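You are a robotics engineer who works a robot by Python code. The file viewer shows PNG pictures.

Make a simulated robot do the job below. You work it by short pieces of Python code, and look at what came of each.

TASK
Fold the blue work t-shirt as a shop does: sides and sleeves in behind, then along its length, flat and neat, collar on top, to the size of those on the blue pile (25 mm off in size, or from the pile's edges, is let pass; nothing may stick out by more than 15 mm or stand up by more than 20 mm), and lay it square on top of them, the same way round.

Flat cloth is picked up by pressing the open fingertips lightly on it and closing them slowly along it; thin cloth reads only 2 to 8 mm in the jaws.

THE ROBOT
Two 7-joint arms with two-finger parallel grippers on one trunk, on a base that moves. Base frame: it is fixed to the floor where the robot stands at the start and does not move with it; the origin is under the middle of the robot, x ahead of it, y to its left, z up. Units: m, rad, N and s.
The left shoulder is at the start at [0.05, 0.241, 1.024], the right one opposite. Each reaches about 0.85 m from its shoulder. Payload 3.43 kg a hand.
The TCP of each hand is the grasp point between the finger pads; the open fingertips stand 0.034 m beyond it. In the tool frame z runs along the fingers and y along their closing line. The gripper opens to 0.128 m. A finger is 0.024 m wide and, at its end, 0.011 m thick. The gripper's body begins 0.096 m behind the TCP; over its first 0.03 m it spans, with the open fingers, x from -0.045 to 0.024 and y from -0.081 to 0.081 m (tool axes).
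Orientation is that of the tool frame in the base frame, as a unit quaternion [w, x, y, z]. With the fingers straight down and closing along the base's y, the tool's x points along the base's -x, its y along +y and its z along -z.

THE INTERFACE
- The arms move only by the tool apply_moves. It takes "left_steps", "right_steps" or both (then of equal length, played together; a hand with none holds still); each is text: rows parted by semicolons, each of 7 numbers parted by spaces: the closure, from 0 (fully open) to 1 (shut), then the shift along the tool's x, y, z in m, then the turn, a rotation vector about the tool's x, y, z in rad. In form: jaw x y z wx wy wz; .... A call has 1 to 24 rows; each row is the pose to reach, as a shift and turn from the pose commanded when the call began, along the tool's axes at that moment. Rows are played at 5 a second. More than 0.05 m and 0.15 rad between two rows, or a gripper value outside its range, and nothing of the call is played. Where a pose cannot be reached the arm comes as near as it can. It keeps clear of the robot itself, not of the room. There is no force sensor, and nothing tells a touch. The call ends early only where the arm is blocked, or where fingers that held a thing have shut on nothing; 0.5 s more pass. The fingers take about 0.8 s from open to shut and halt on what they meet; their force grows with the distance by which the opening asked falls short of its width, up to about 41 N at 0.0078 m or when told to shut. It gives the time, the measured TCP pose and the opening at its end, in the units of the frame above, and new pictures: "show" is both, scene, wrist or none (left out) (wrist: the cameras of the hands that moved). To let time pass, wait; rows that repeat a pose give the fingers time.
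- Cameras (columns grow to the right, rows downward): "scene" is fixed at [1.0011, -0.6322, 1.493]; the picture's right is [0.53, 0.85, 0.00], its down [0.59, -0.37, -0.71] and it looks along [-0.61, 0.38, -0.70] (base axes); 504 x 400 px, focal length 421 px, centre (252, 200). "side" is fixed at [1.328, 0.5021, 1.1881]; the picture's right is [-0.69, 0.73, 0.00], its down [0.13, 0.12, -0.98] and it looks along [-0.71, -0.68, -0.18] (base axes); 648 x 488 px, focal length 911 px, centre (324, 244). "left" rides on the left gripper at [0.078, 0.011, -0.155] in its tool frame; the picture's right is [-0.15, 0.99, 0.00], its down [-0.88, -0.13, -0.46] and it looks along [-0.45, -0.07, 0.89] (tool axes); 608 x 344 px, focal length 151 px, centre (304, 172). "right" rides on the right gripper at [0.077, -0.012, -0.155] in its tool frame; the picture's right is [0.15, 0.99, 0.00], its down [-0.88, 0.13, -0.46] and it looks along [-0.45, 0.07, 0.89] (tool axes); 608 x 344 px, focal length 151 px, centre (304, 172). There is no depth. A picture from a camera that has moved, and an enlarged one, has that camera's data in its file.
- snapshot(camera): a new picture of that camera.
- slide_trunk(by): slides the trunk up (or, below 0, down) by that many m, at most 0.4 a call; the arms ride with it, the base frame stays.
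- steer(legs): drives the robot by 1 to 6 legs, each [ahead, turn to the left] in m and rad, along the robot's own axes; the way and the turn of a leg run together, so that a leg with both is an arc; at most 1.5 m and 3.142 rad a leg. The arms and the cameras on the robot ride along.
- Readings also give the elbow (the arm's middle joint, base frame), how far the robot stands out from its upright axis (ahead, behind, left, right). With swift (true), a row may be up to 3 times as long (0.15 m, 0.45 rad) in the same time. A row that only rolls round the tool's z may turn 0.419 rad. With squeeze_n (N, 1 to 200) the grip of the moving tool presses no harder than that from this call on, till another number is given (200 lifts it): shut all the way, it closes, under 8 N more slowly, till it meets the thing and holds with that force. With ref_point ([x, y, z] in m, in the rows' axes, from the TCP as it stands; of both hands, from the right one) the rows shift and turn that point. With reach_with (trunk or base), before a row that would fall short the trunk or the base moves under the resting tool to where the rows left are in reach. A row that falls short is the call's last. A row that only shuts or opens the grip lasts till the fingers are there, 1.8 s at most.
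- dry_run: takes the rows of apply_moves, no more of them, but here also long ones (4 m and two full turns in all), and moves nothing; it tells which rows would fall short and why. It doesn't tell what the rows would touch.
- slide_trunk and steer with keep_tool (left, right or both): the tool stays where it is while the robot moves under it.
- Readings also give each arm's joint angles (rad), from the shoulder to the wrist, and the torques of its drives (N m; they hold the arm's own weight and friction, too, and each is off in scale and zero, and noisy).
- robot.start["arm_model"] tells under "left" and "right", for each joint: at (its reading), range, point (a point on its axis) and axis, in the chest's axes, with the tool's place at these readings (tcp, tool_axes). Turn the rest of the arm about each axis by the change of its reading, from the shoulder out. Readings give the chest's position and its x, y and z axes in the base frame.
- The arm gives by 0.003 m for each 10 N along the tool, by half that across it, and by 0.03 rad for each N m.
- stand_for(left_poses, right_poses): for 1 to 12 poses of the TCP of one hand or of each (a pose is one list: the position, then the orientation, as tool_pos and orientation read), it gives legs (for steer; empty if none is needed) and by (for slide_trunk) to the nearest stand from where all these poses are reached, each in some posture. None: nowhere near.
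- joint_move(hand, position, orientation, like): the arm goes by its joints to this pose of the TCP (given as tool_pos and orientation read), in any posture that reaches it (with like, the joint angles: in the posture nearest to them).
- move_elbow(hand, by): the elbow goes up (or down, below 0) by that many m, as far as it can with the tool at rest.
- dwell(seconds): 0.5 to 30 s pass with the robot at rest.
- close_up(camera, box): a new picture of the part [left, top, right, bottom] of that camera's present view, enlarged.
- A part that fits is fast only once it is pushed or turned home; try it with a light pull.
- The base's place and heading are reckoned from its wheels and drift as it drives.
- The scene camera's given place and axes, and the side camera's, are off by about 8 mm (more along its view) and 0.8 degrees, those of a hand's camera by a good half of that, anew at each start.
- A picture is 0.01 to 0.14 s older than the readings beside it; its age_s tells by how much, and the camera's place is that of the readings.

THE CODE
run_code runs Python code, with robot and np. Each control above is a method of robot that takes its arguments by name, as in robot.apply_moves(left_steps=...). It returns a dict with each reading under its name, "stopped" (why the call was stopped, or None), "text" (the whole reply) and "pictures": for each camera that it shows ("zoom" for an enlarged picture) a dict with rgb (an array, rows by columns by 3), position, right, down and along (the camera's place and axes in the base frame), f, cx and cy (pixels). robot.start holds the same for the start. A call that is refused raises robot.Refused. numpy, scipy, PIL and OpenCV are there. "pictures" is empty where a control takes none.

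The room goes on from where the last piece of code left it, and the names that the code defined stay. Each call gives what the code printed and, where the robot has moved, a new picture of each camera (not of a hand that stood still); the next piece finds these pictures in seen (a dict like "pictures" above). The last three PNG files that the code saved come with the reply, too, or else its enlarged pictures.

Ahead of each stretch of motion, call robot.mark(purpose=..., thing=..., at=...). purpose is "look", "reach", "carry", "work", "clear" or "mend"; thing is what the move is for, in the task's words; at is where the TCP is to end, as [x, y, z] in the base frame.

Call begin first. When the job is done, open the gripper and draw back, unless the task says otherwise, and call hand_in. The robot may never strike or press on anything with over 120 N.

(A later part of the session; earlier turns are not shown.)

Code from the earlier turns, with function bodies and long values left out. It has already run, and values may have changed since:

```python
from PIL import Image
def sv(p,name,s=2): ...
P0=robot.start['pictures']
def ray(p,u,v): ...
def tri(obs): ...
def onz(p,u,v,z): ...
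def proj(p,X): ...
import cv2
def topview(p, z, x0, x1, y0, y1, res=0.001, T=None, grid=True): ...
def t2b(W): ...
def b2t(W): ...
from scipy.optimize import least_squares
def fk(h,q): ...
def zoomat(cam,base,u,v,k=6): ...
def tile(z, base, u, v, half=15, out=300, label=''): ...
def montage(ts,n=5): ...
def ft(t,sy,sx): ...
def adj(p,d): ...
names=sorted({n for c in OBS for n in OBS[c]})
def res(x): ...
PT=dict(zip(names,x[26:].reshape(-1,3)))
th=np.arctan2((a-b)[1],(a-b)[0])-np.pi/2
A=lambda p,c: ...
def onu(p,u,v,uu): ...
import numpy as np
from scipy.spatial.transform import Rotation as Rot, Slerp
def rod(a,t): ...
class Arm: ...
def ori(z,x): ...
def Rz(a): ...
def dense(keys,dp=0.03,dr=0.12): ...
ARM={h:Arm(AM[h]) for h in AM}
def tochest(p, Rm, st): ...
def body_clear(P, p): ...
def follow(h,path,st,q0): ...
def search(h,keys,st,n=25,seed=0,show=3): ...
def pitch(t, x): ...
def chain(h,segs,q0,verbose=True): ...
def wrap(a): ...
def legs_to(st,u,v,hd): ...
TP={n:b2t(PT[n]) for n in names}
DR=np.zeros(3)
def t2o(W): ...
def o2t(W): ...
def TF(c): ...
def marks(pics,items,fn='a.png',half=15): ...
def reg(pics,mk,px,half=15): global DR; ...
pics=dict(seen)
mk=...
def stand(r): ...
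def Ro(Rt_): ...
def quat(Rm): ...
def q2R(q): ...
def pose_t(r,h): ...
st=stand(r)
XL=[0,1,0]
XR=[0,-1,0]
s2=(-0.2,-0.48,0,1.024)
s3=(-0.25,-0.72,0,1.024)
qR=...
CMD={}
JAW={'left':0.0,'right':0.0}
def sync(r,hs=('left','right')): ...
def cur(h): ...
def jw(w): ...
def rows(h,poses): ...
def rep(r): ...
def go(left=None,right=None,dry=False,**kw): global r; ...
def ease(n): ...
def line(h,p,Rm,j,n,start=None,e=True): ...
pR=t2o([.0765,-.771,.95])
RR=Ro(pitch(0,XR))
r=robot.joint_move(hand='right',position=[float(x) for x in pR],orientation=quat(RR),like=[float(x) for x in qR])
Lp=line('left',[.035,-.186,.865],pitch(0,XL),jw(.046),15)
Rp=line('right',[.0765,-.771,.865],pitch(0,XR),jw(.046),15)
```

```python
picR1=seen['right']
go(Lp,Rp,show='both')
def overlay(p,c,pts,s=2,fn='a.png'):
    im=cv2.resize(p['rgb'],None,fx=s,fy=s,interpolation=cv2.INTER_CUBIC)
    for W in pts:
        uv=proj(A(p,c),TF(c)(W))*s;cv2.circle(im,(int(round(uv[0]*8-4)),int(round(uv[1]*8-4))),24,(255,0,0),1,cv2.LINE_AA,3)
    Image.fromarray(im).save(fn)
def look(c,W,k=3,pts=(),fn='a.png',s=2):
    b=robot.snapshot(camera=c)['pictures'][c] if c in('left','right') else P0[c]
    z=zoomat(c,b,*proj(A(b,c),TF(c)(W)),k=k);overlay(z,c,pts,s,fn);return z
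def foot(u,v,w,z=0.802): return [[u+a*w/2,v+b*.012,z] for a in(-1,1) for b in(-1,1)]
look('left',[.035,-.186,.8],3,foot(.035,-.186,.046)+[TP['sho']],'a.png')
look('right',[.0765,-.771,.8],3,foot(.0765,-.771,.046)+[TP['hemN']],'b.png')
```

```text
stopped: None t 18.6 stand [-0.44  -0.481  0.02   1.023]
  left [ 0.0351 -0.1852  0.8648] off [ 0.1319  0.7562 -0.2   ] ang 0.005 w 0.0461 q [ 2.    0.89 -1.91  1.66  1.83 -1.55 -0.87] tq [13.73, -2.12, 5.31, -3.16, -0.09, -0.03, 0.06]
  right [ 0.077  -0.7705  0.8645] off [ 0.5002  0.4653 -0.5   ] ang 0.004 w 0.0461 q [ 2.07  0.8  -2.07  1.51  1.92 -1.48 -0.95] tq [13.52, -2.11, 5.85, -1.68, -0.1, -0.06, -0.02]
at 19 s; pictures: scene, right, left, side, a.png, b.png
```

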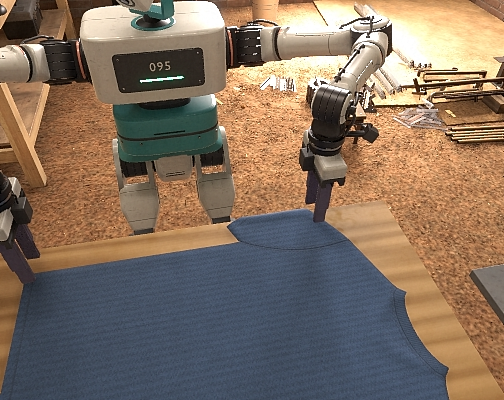

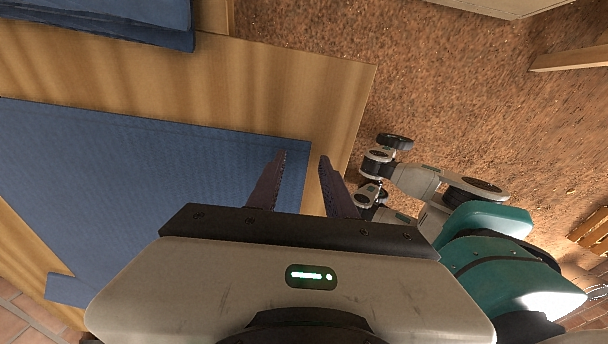

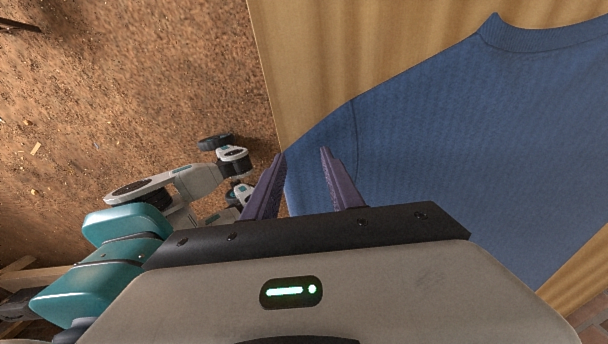

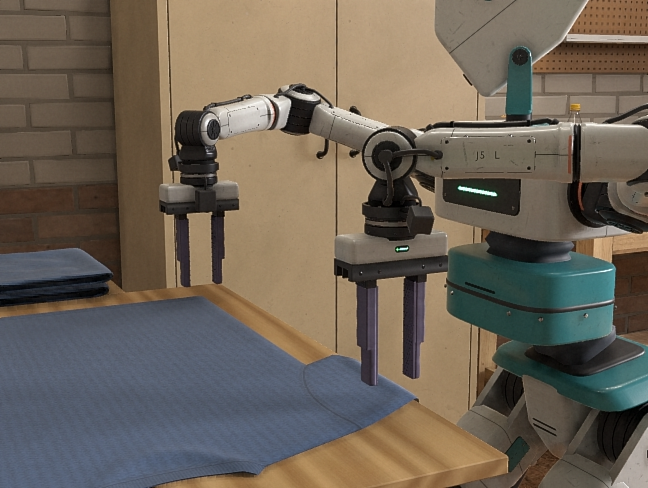

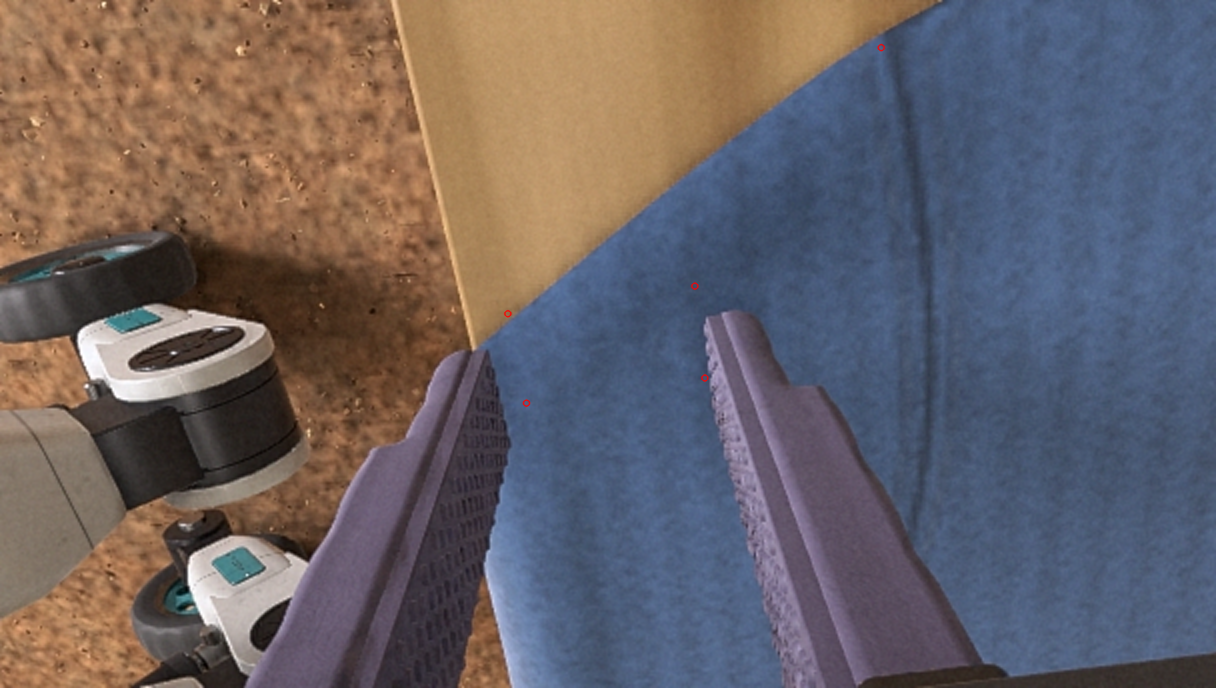

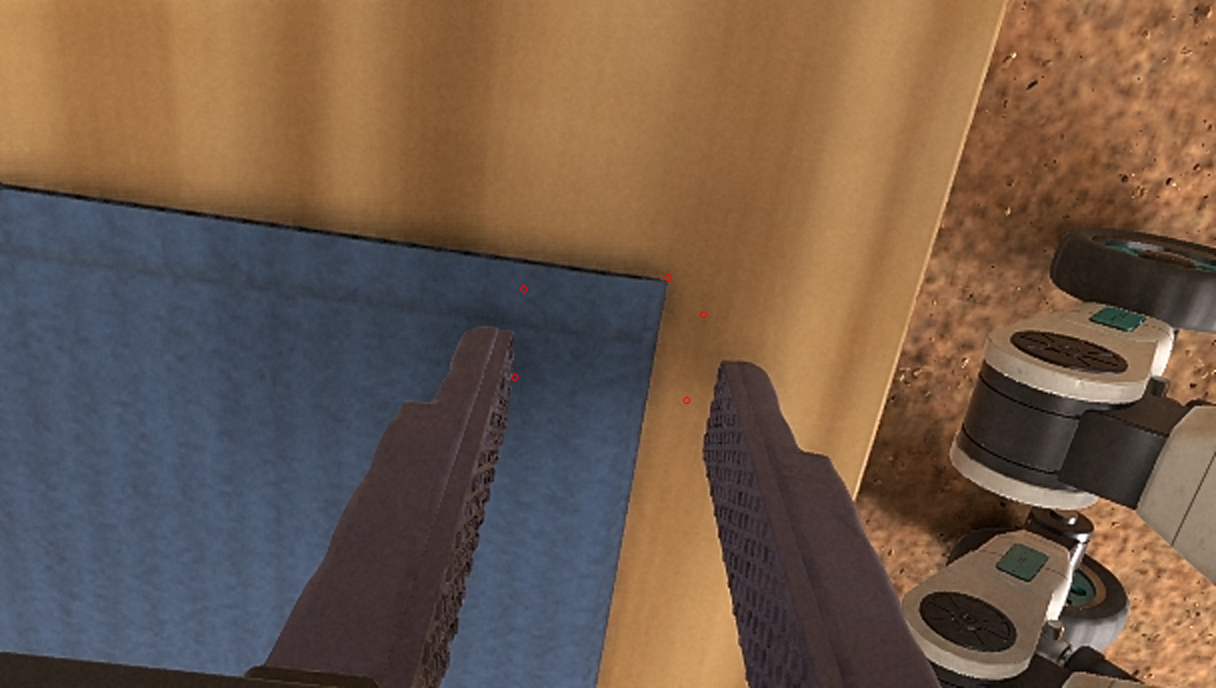

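```python
robot.mark(purpose='reach',thing='near sleeve and near hem corner of the t-shirt',at=[float(x) for x in t2o([.035,-.189,.8325])])
go(line('left',[.035,-.189,.8325],pitch(0,XL),jw(.046),5),line('right',[.0765,-.771,.8325],pitch(0,XR),jw(.046),5))
look('side',[.035,-.189,.81],6,[],'a.png');look('side',[.0765,-.771,.81],6,[],'b.png')
```

```text
stopped: None t 20.0 stand [-0.441 -0.481  0.02   1.023]
  left [ 0.0347 -0.1885  0.8367] off [-0.3241  0.4756  4.2   ] ang 0.008 w 0.0461 q [ 1.94  0.89 -1.92  1.69  1.78 -1.49 -0.84] tq [9.8, -2.65, 3.58, -1.91, 0.24, 0.24, 0.08]
  right [ 0.0768 -0.7703  0.8361] off [0.2994 0.7096 3.6   ] ang 0.006 w 0.0461 q [ 2.01  0.82 -2.08  1.53  1.87 -1.42 -0.93] tq [11.43, -1.89, 4.17, -0.72, -0.02, 0.09, 0.04]
at 20 s; pictures: scene, right, left, side, a.png, b.png
```

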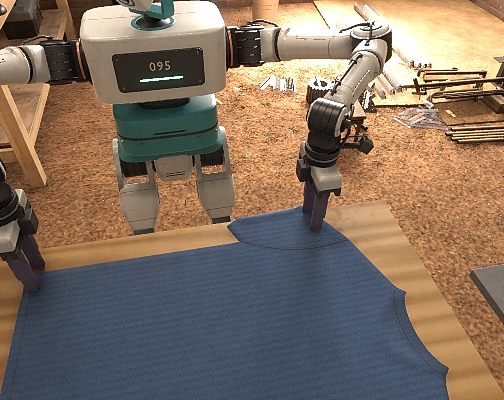

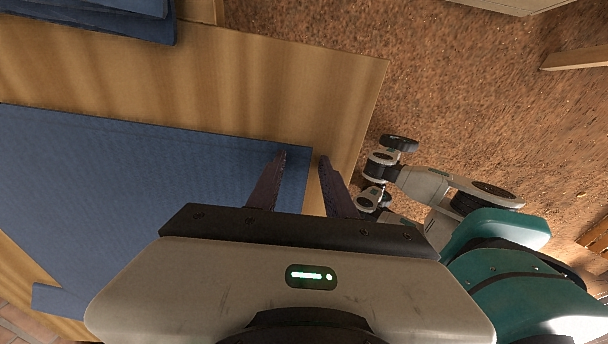

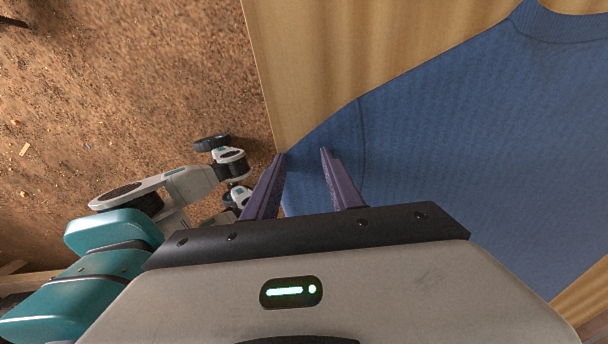

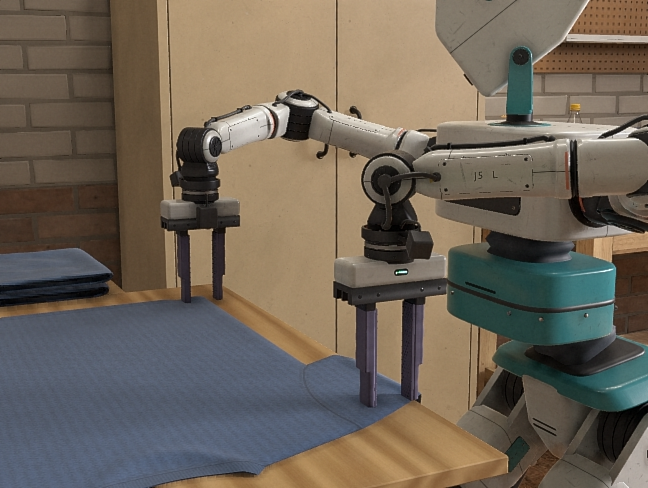

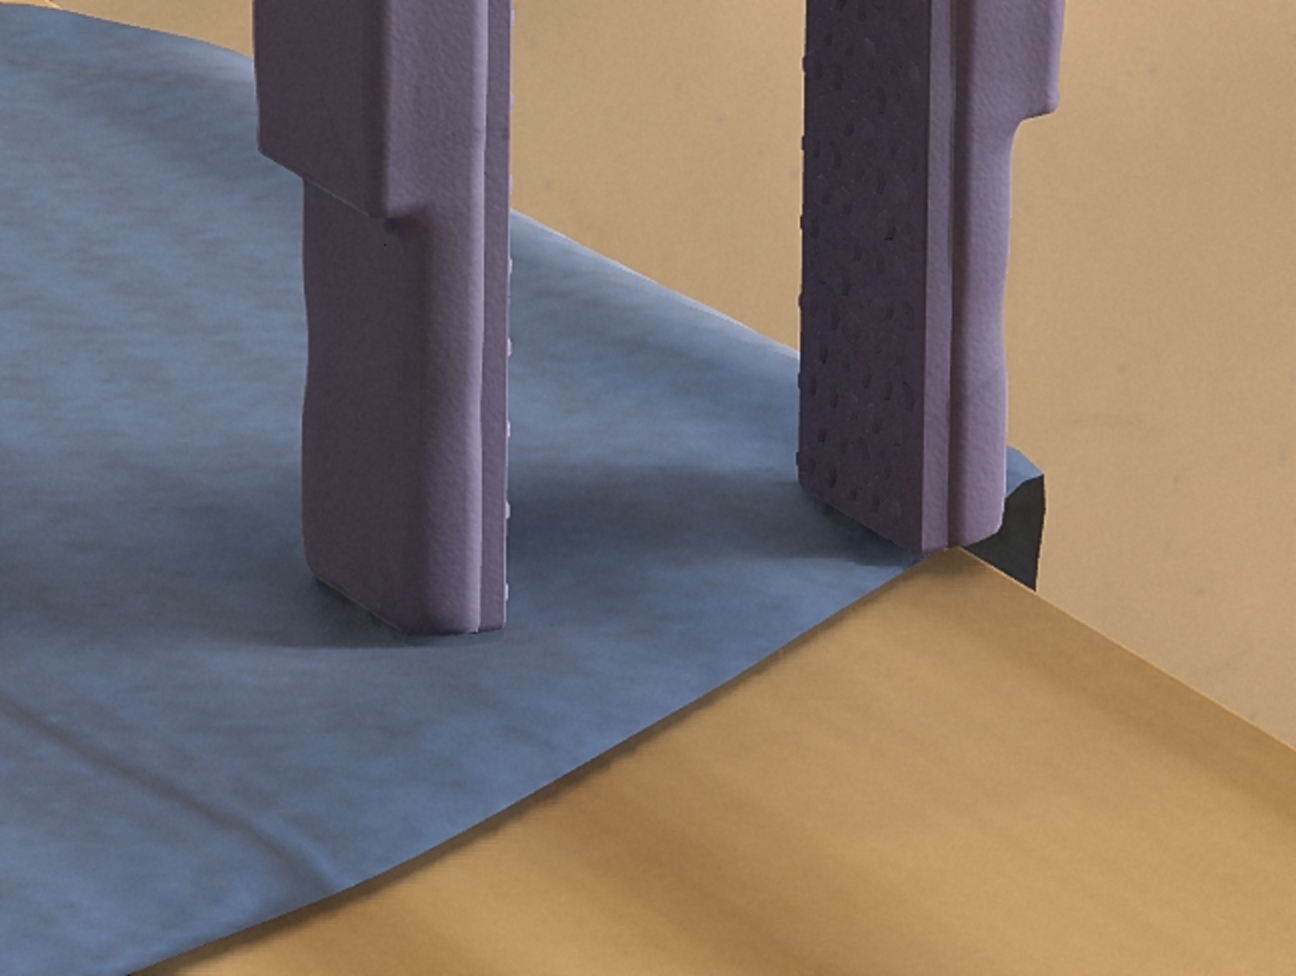

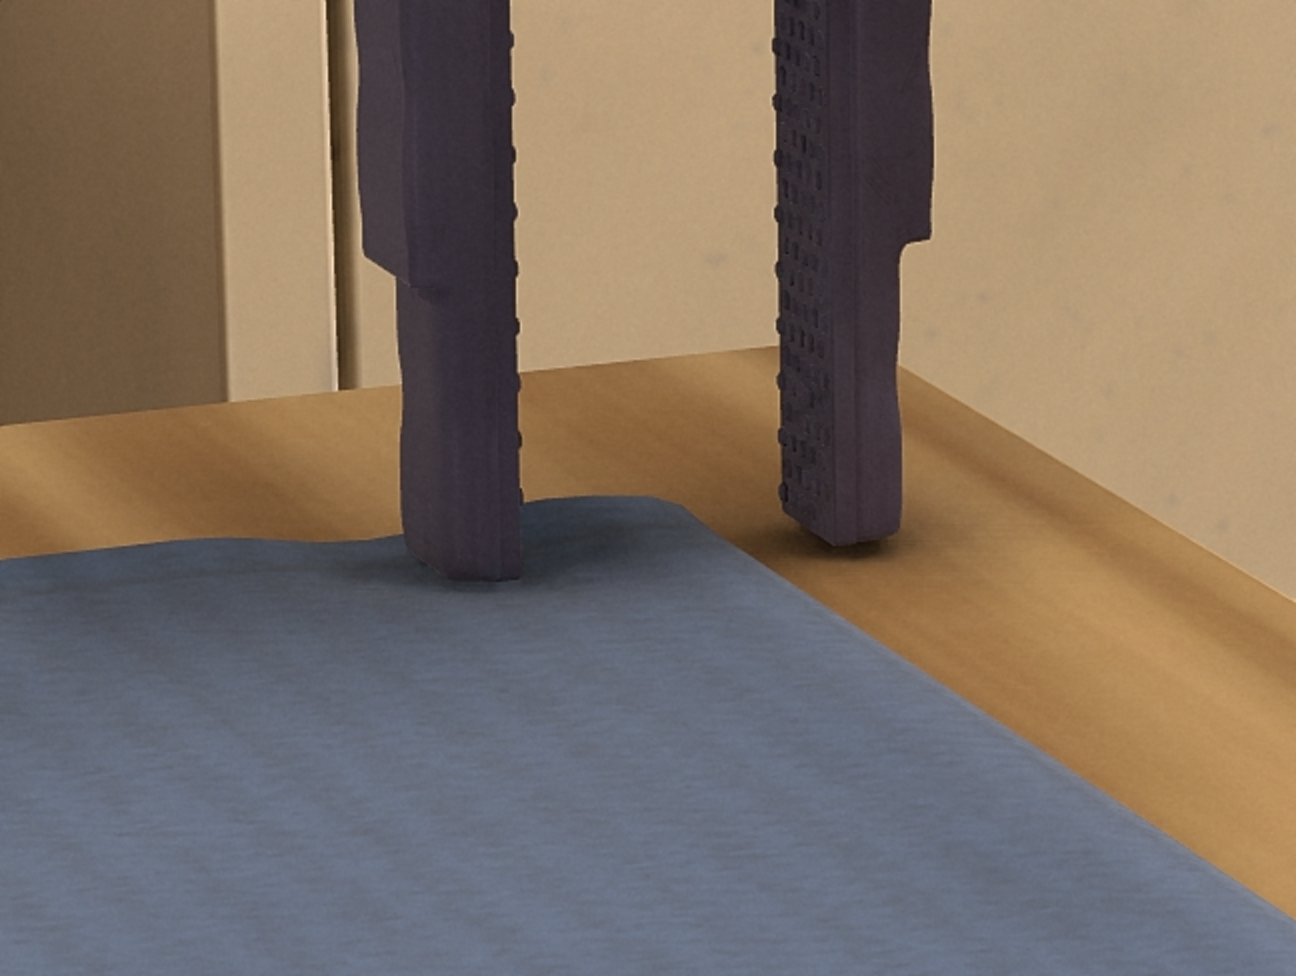

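```python
robot.mark(purpose='work',thing='pinch the near side of the t-shirt',at=[float(x) for x in t2o([.035,-.189,.834])])
n=10
Lp=[([.035,-.189,.834],pitch(0,XL),jw(.046*(1-(k+1)/n))) for k in range(n)]
Rp=[([.0765-.002,-.771,.833],pitch(3.5,XR),jw(.046*(1-(k+1)/n))) for k in range(n)]
go(Lp+Lp[-1:]*2,Rp+Rp[-1:]*2)
look('side',[.035,-.189,.81],6,[],'a.png');look('side',[.0765,-.771,.81],6,[],'b.png');look('right',[.0765,-.771,.8],4,[],'c.png')
```

```text
stopped: None t 29.9 stand [-0.441 -0.481  0.02   1.024]
  left [ 0.0351 -0.1896  0.8368] off [ 0.0697 -0.5515  2.8   ] ang 0.006 w 0.0035 q [ 1.94  0.89 -1.92  1.69  1.78 -1.49 -0.84] tq [10.45, -2.41, 3.19, -2.06, 0.18, -0.22, 0.04]
  right [ 0.075  -0.7703  0.8359] off [0.4973 0.6614 2.9   ] ang 0.006 w 0.0041 q [ 2.04  0.86 -2.1   1.61  1.83 -1.36 -0.89] tq [10.53, -2.71, 4.17, -0.77, 0.15, -0.27, 0.01]
at 30 s; pictures: scene, right, left, side, a.png, b.png, c.png
```

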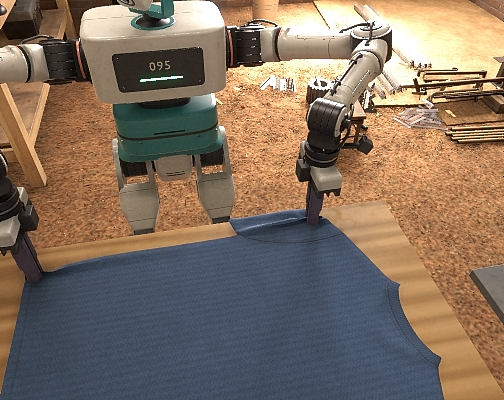

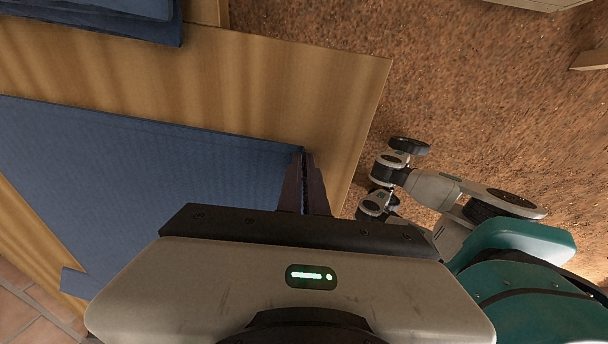

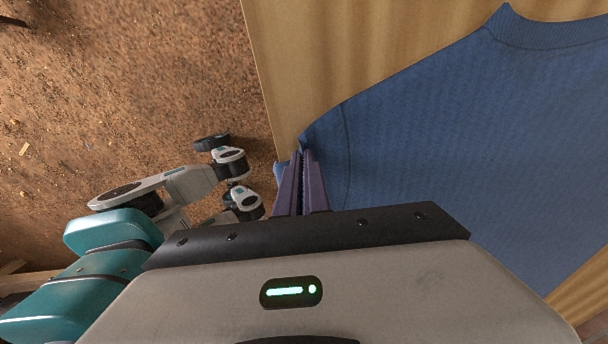

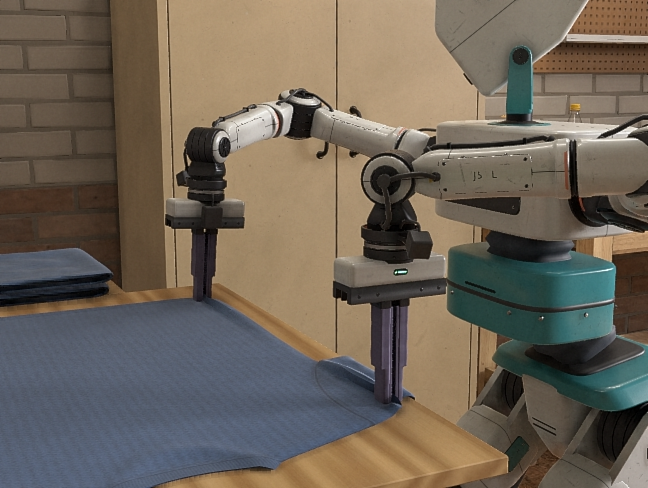

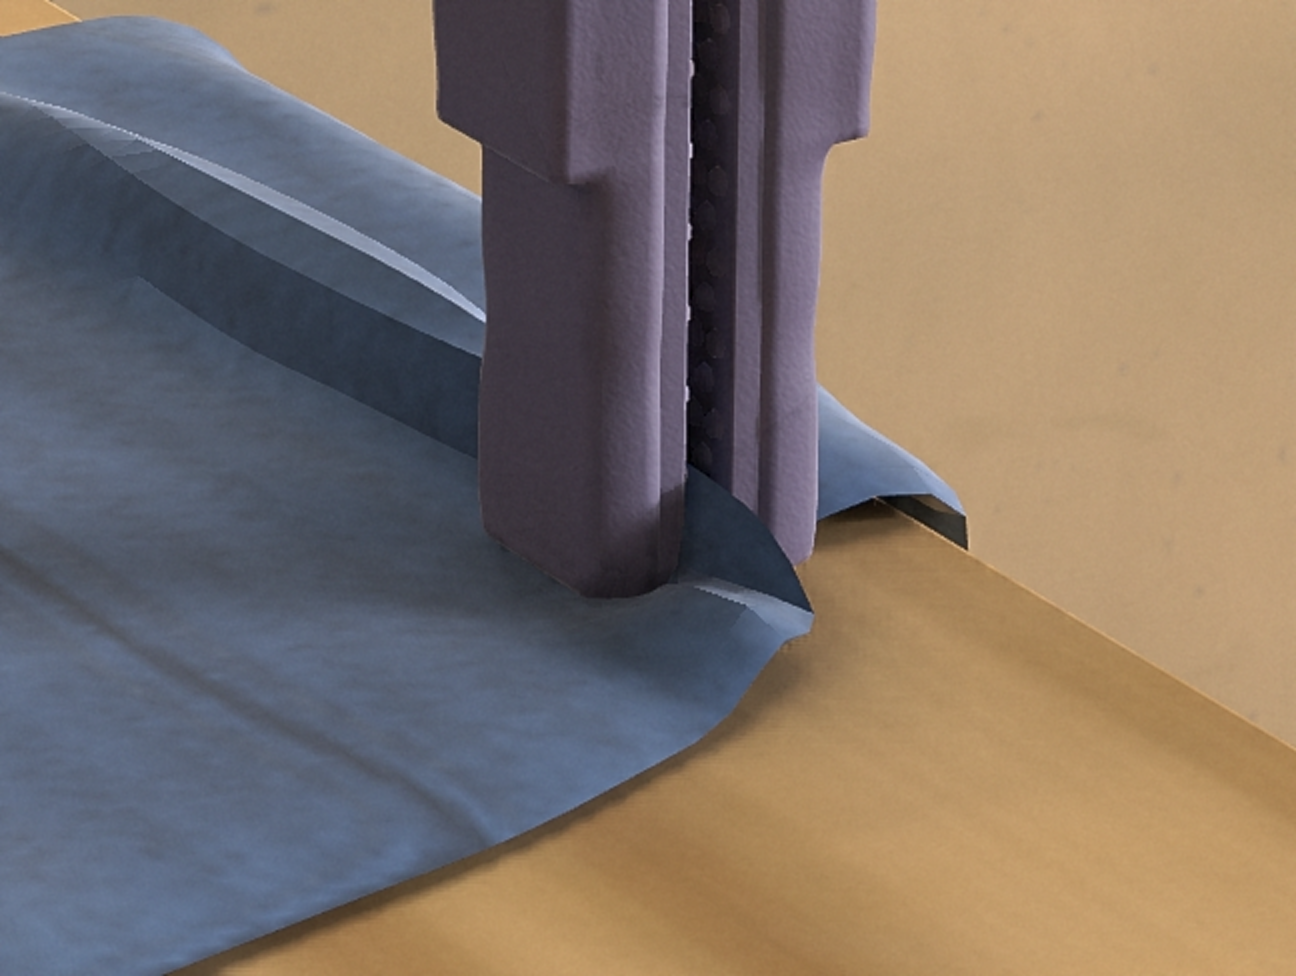

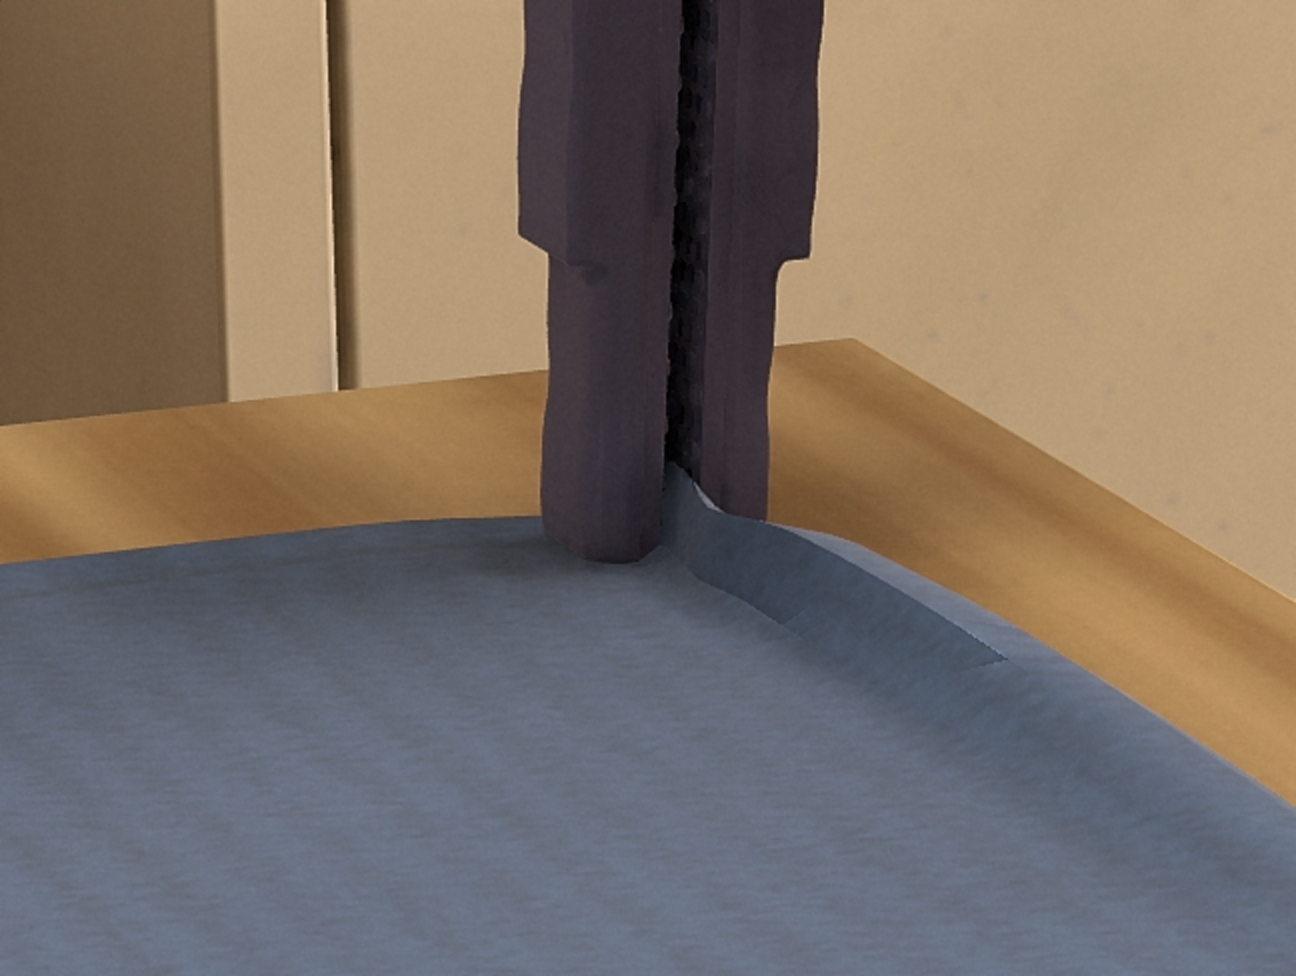

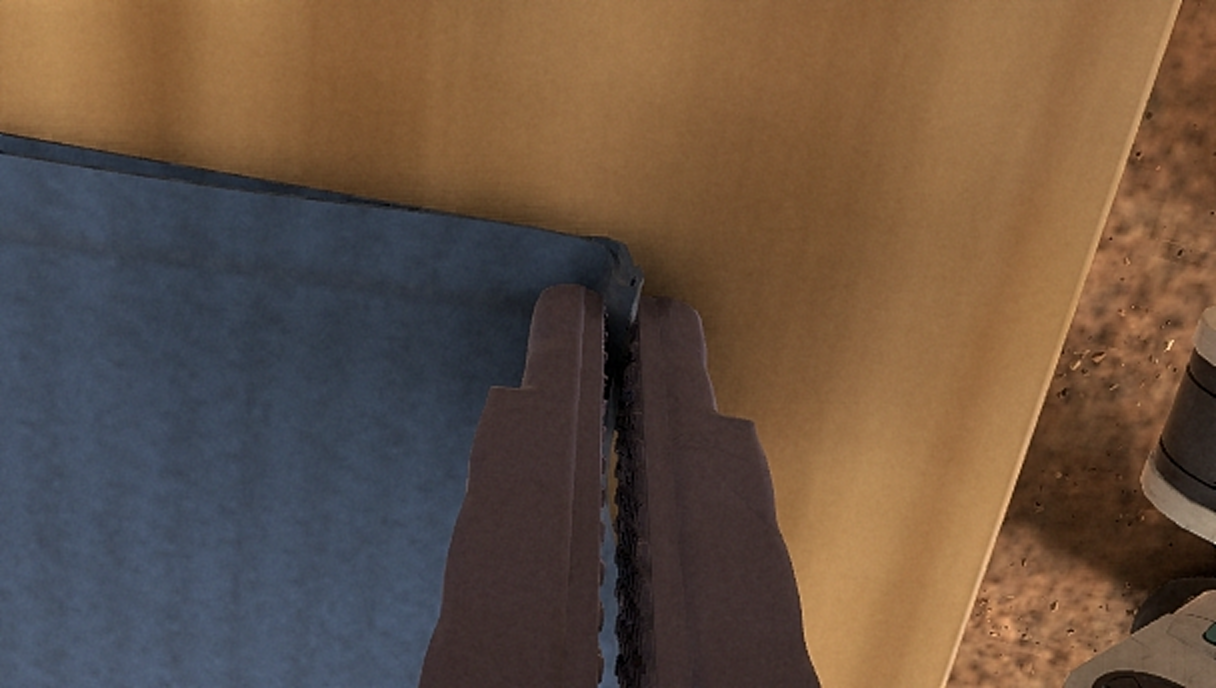

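```python
robot.mark(purpose='work',thing='draw the t-shirt nearer',at=[float(x) for x in t2o([-.102,-.189,.85])])
def multi(h,keys,ns):
    out=[];s=(*cur(h),JAW[h])
    for k,n in zip(keys,ns):
        out+=line(h,k[0],k[1],k[2],n,start=s,e=False);s=(np.array(k[0],float),k[1],k[2])
    return out
t=ease(10)
Lp=[([.035-.137*a,-.189,.834+.016*min(1,(k+1)/2)],pitch(0,XL),1) for k,a in enumerate(t)]
Rp=[([.0745-.137*a,-.771,.834+.016*min(1,(k+1)/2)],pitch(3.5*(1-a),XR),1) for k,a in enumerate(t)]
go(Lp,Rp,show='both')
def tv(c,fn,z=0.802,box=(-0.15,0.6,-0.95,0.05),res=0.0007,p=None):
    if p is None: p=robot.snapshot(camera=c)['pictures'][c]
    Image.fromarray(topview(A(p,c),z,*box,res,T=TF(c))).save(fn);return p
tv('scene','a.png');tv('left','b.png');tv('right','c.png');
```

```text
stopped: None t 32.3 stand [-0.44  -0.481  0.02   1.024]
  left [-0.1017 -0.1887  0.8505] off [0.2852 0.3486 0.5   ] ang 0.002 w 0.0035 q [ 2.08  1.22 -1.9   2.23  1.8  -1.58 -0.61] tq [9.28, -3.85, 3.94, -3.19, 0.15, -0.2, -0.03]
  right [-0.063  -0.7705  0.8503] off [-0.4731  0.4643  0.3   ] ang 0.005 w 0.0041 q [ 2.22  1.16 -2.1   2.13  1.82 -1.5  -0.66] tq [8.57, -4.66, 5.49, -1.29, 0.03, -0.29, -0.03]
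at 33 s; pictures: scene, right, left, side, a.png, b.png, c.png
```

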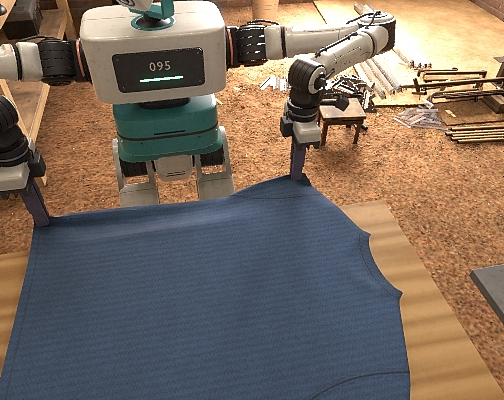

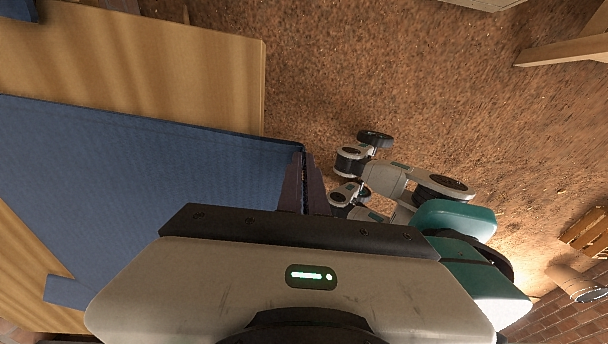

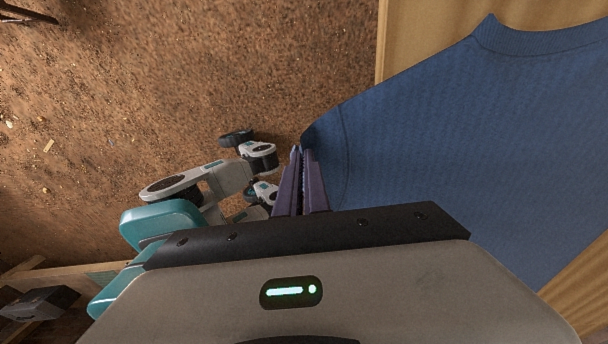

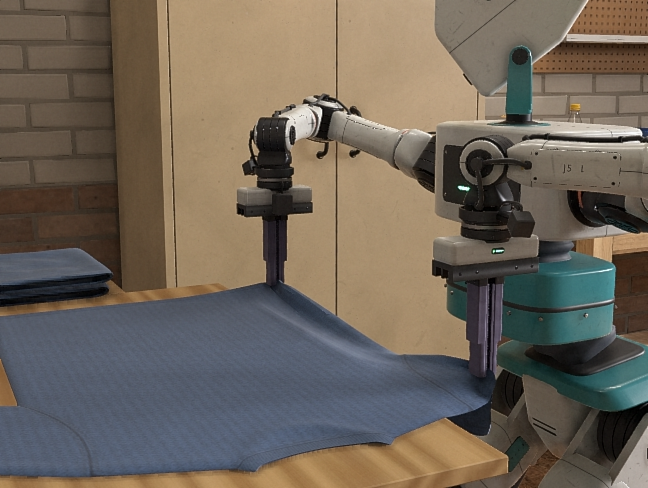

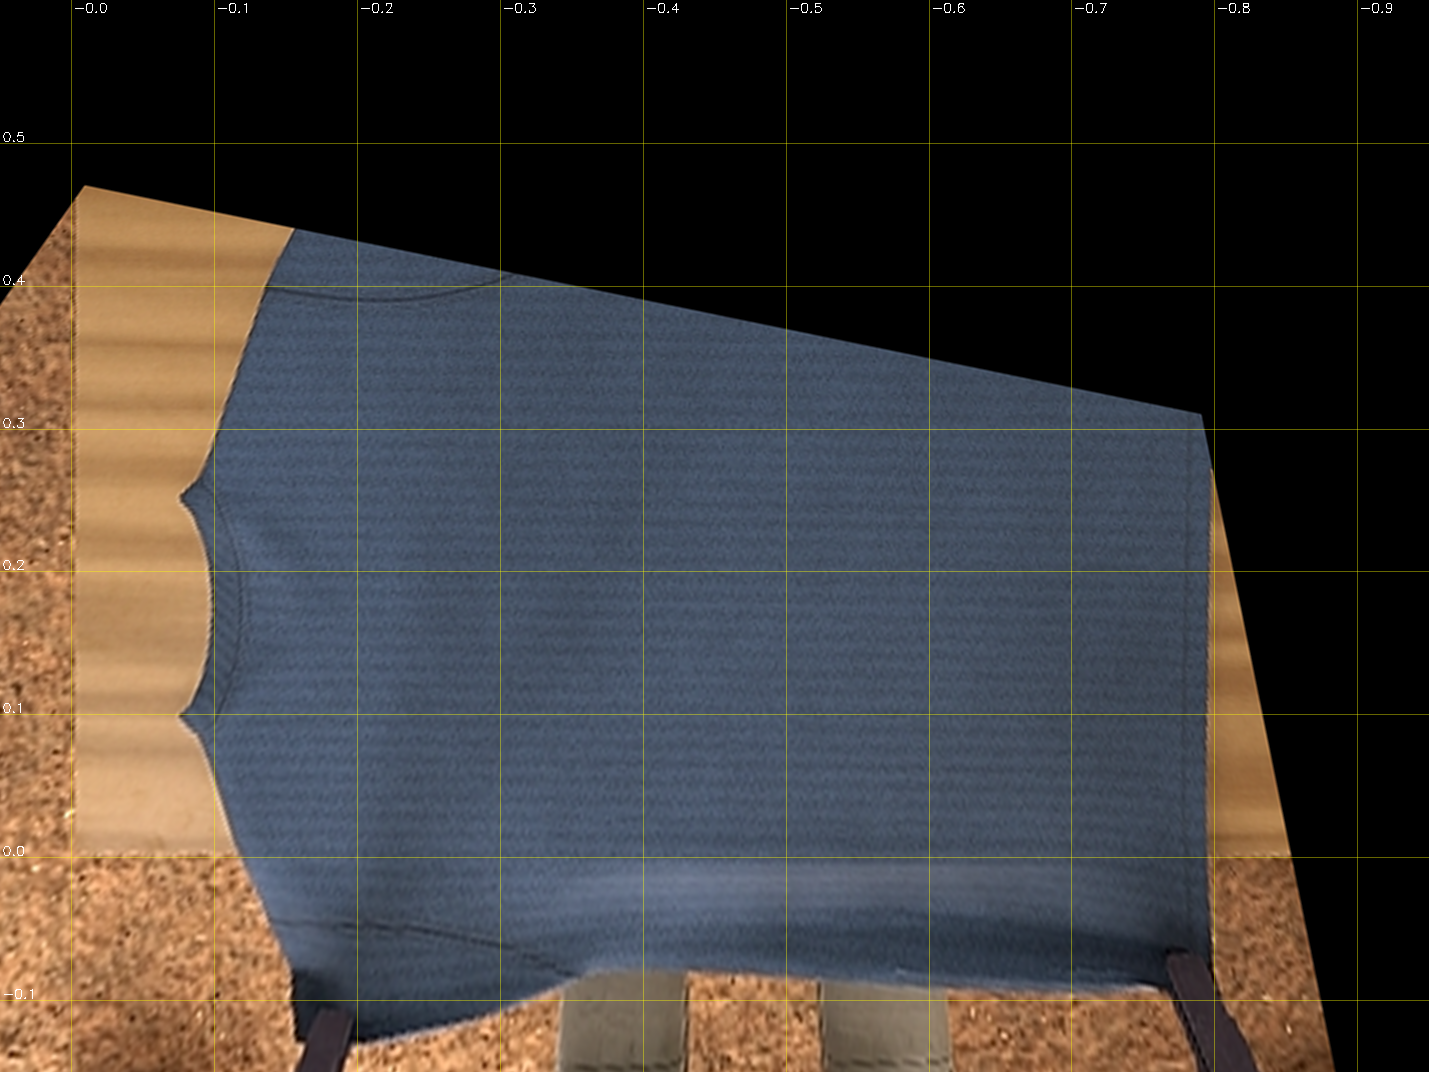

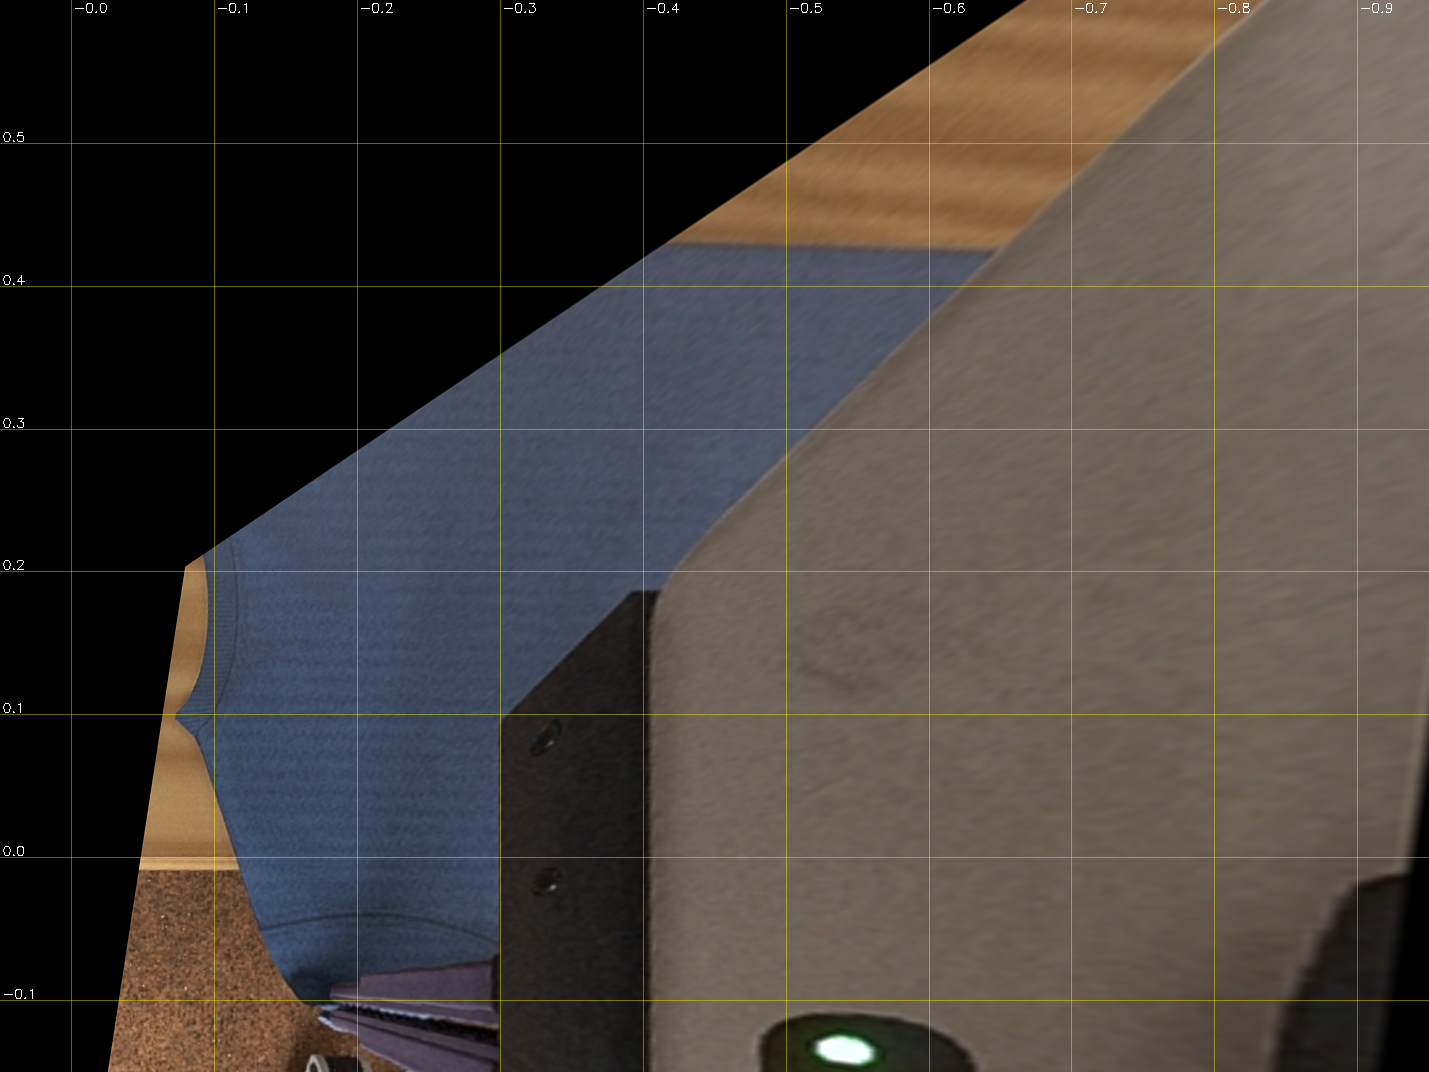

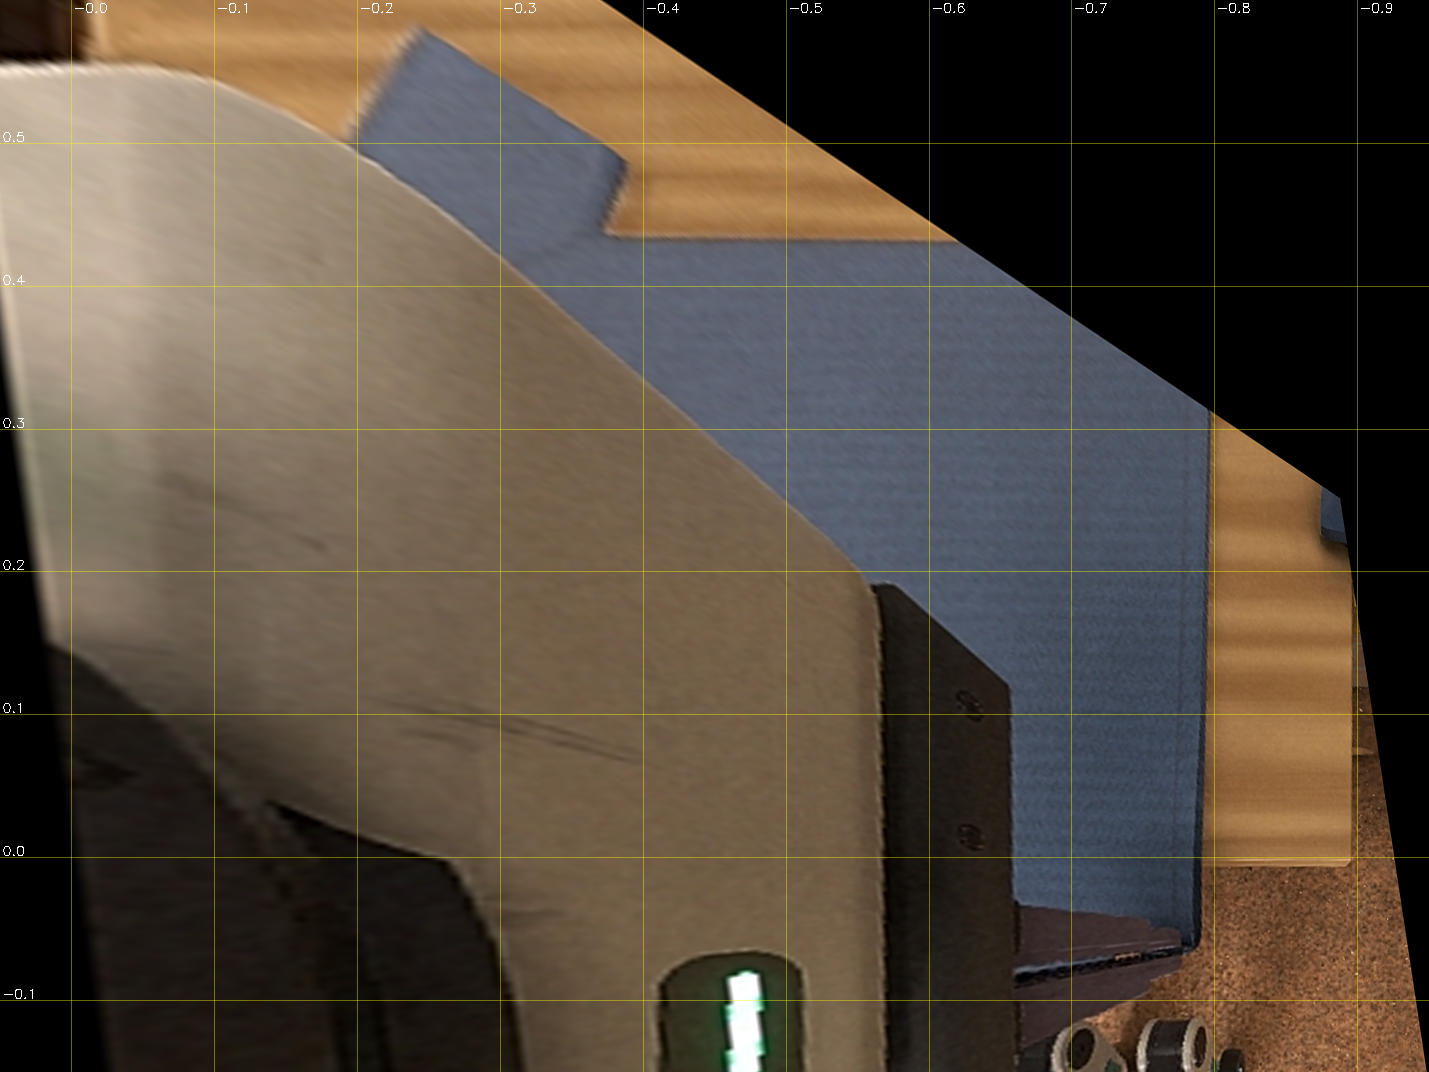

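```python
robot.mark(purpose='work',thing='fold the near side and sleeve in',at=[float(x) for x in t2o([.157,-.189,.85])])
def arc(u0,z0,u1,z1,top,v,Rm,n):
    out=[]
    for a in ease(n):
        ang=np.pi*a;u=(u0+u1)/2-(u1-u0)/2*np.cos(ang);z=z0+(z1-z0)*a+(top-(z0+z1)/2)*np.sin(ang)
        out.append((np.array([u,v,z]),Rm,1))
    return out
Lp=arc(-.102,.85,.150,.865,.836+.135,-.189,pitch(0,XL),18)
Rp=arc(-.0625,.85,.095,.86,.836+.092,-.771,pitch(0,XR),18)
go(Lp,Rp,show='both')
tv('scene','a.png');look('side',[.1,-.3,.84],2,[],'b.png');look('scene',[.1,-.25,.82],2.5,[],'c.png');
```

```text
stopped: None t 37.3 stand [-0.44  -0.481  0.02   1.024]
  left [ 0.1497 -0.1889  0.8646] off [-0.2788  0.1312 -0.4   ] ang 0.004 w 0.0035 q [ 1.85  0.56 -1.86  1.02  1.84 -1.58 -1.16] tq [17.37, -0.77, 4.3, -2.99, -0.02, -0.07, 0.03]
  right [ 0.095  -0.7704  0.8595] off [ 0.0355  0.6317 -0.5   ] ang 0.006 w 0.0041 q [ 2.02  0.77 -2.05  1.43  1.91 -1.47 -0.99] tq [14.02, -1.97, 5.81, -1.9, -0.12, -0.11, -0.01]
at 37 s; pictures: scene, right, left, side, a.png, b.png, c.png
```

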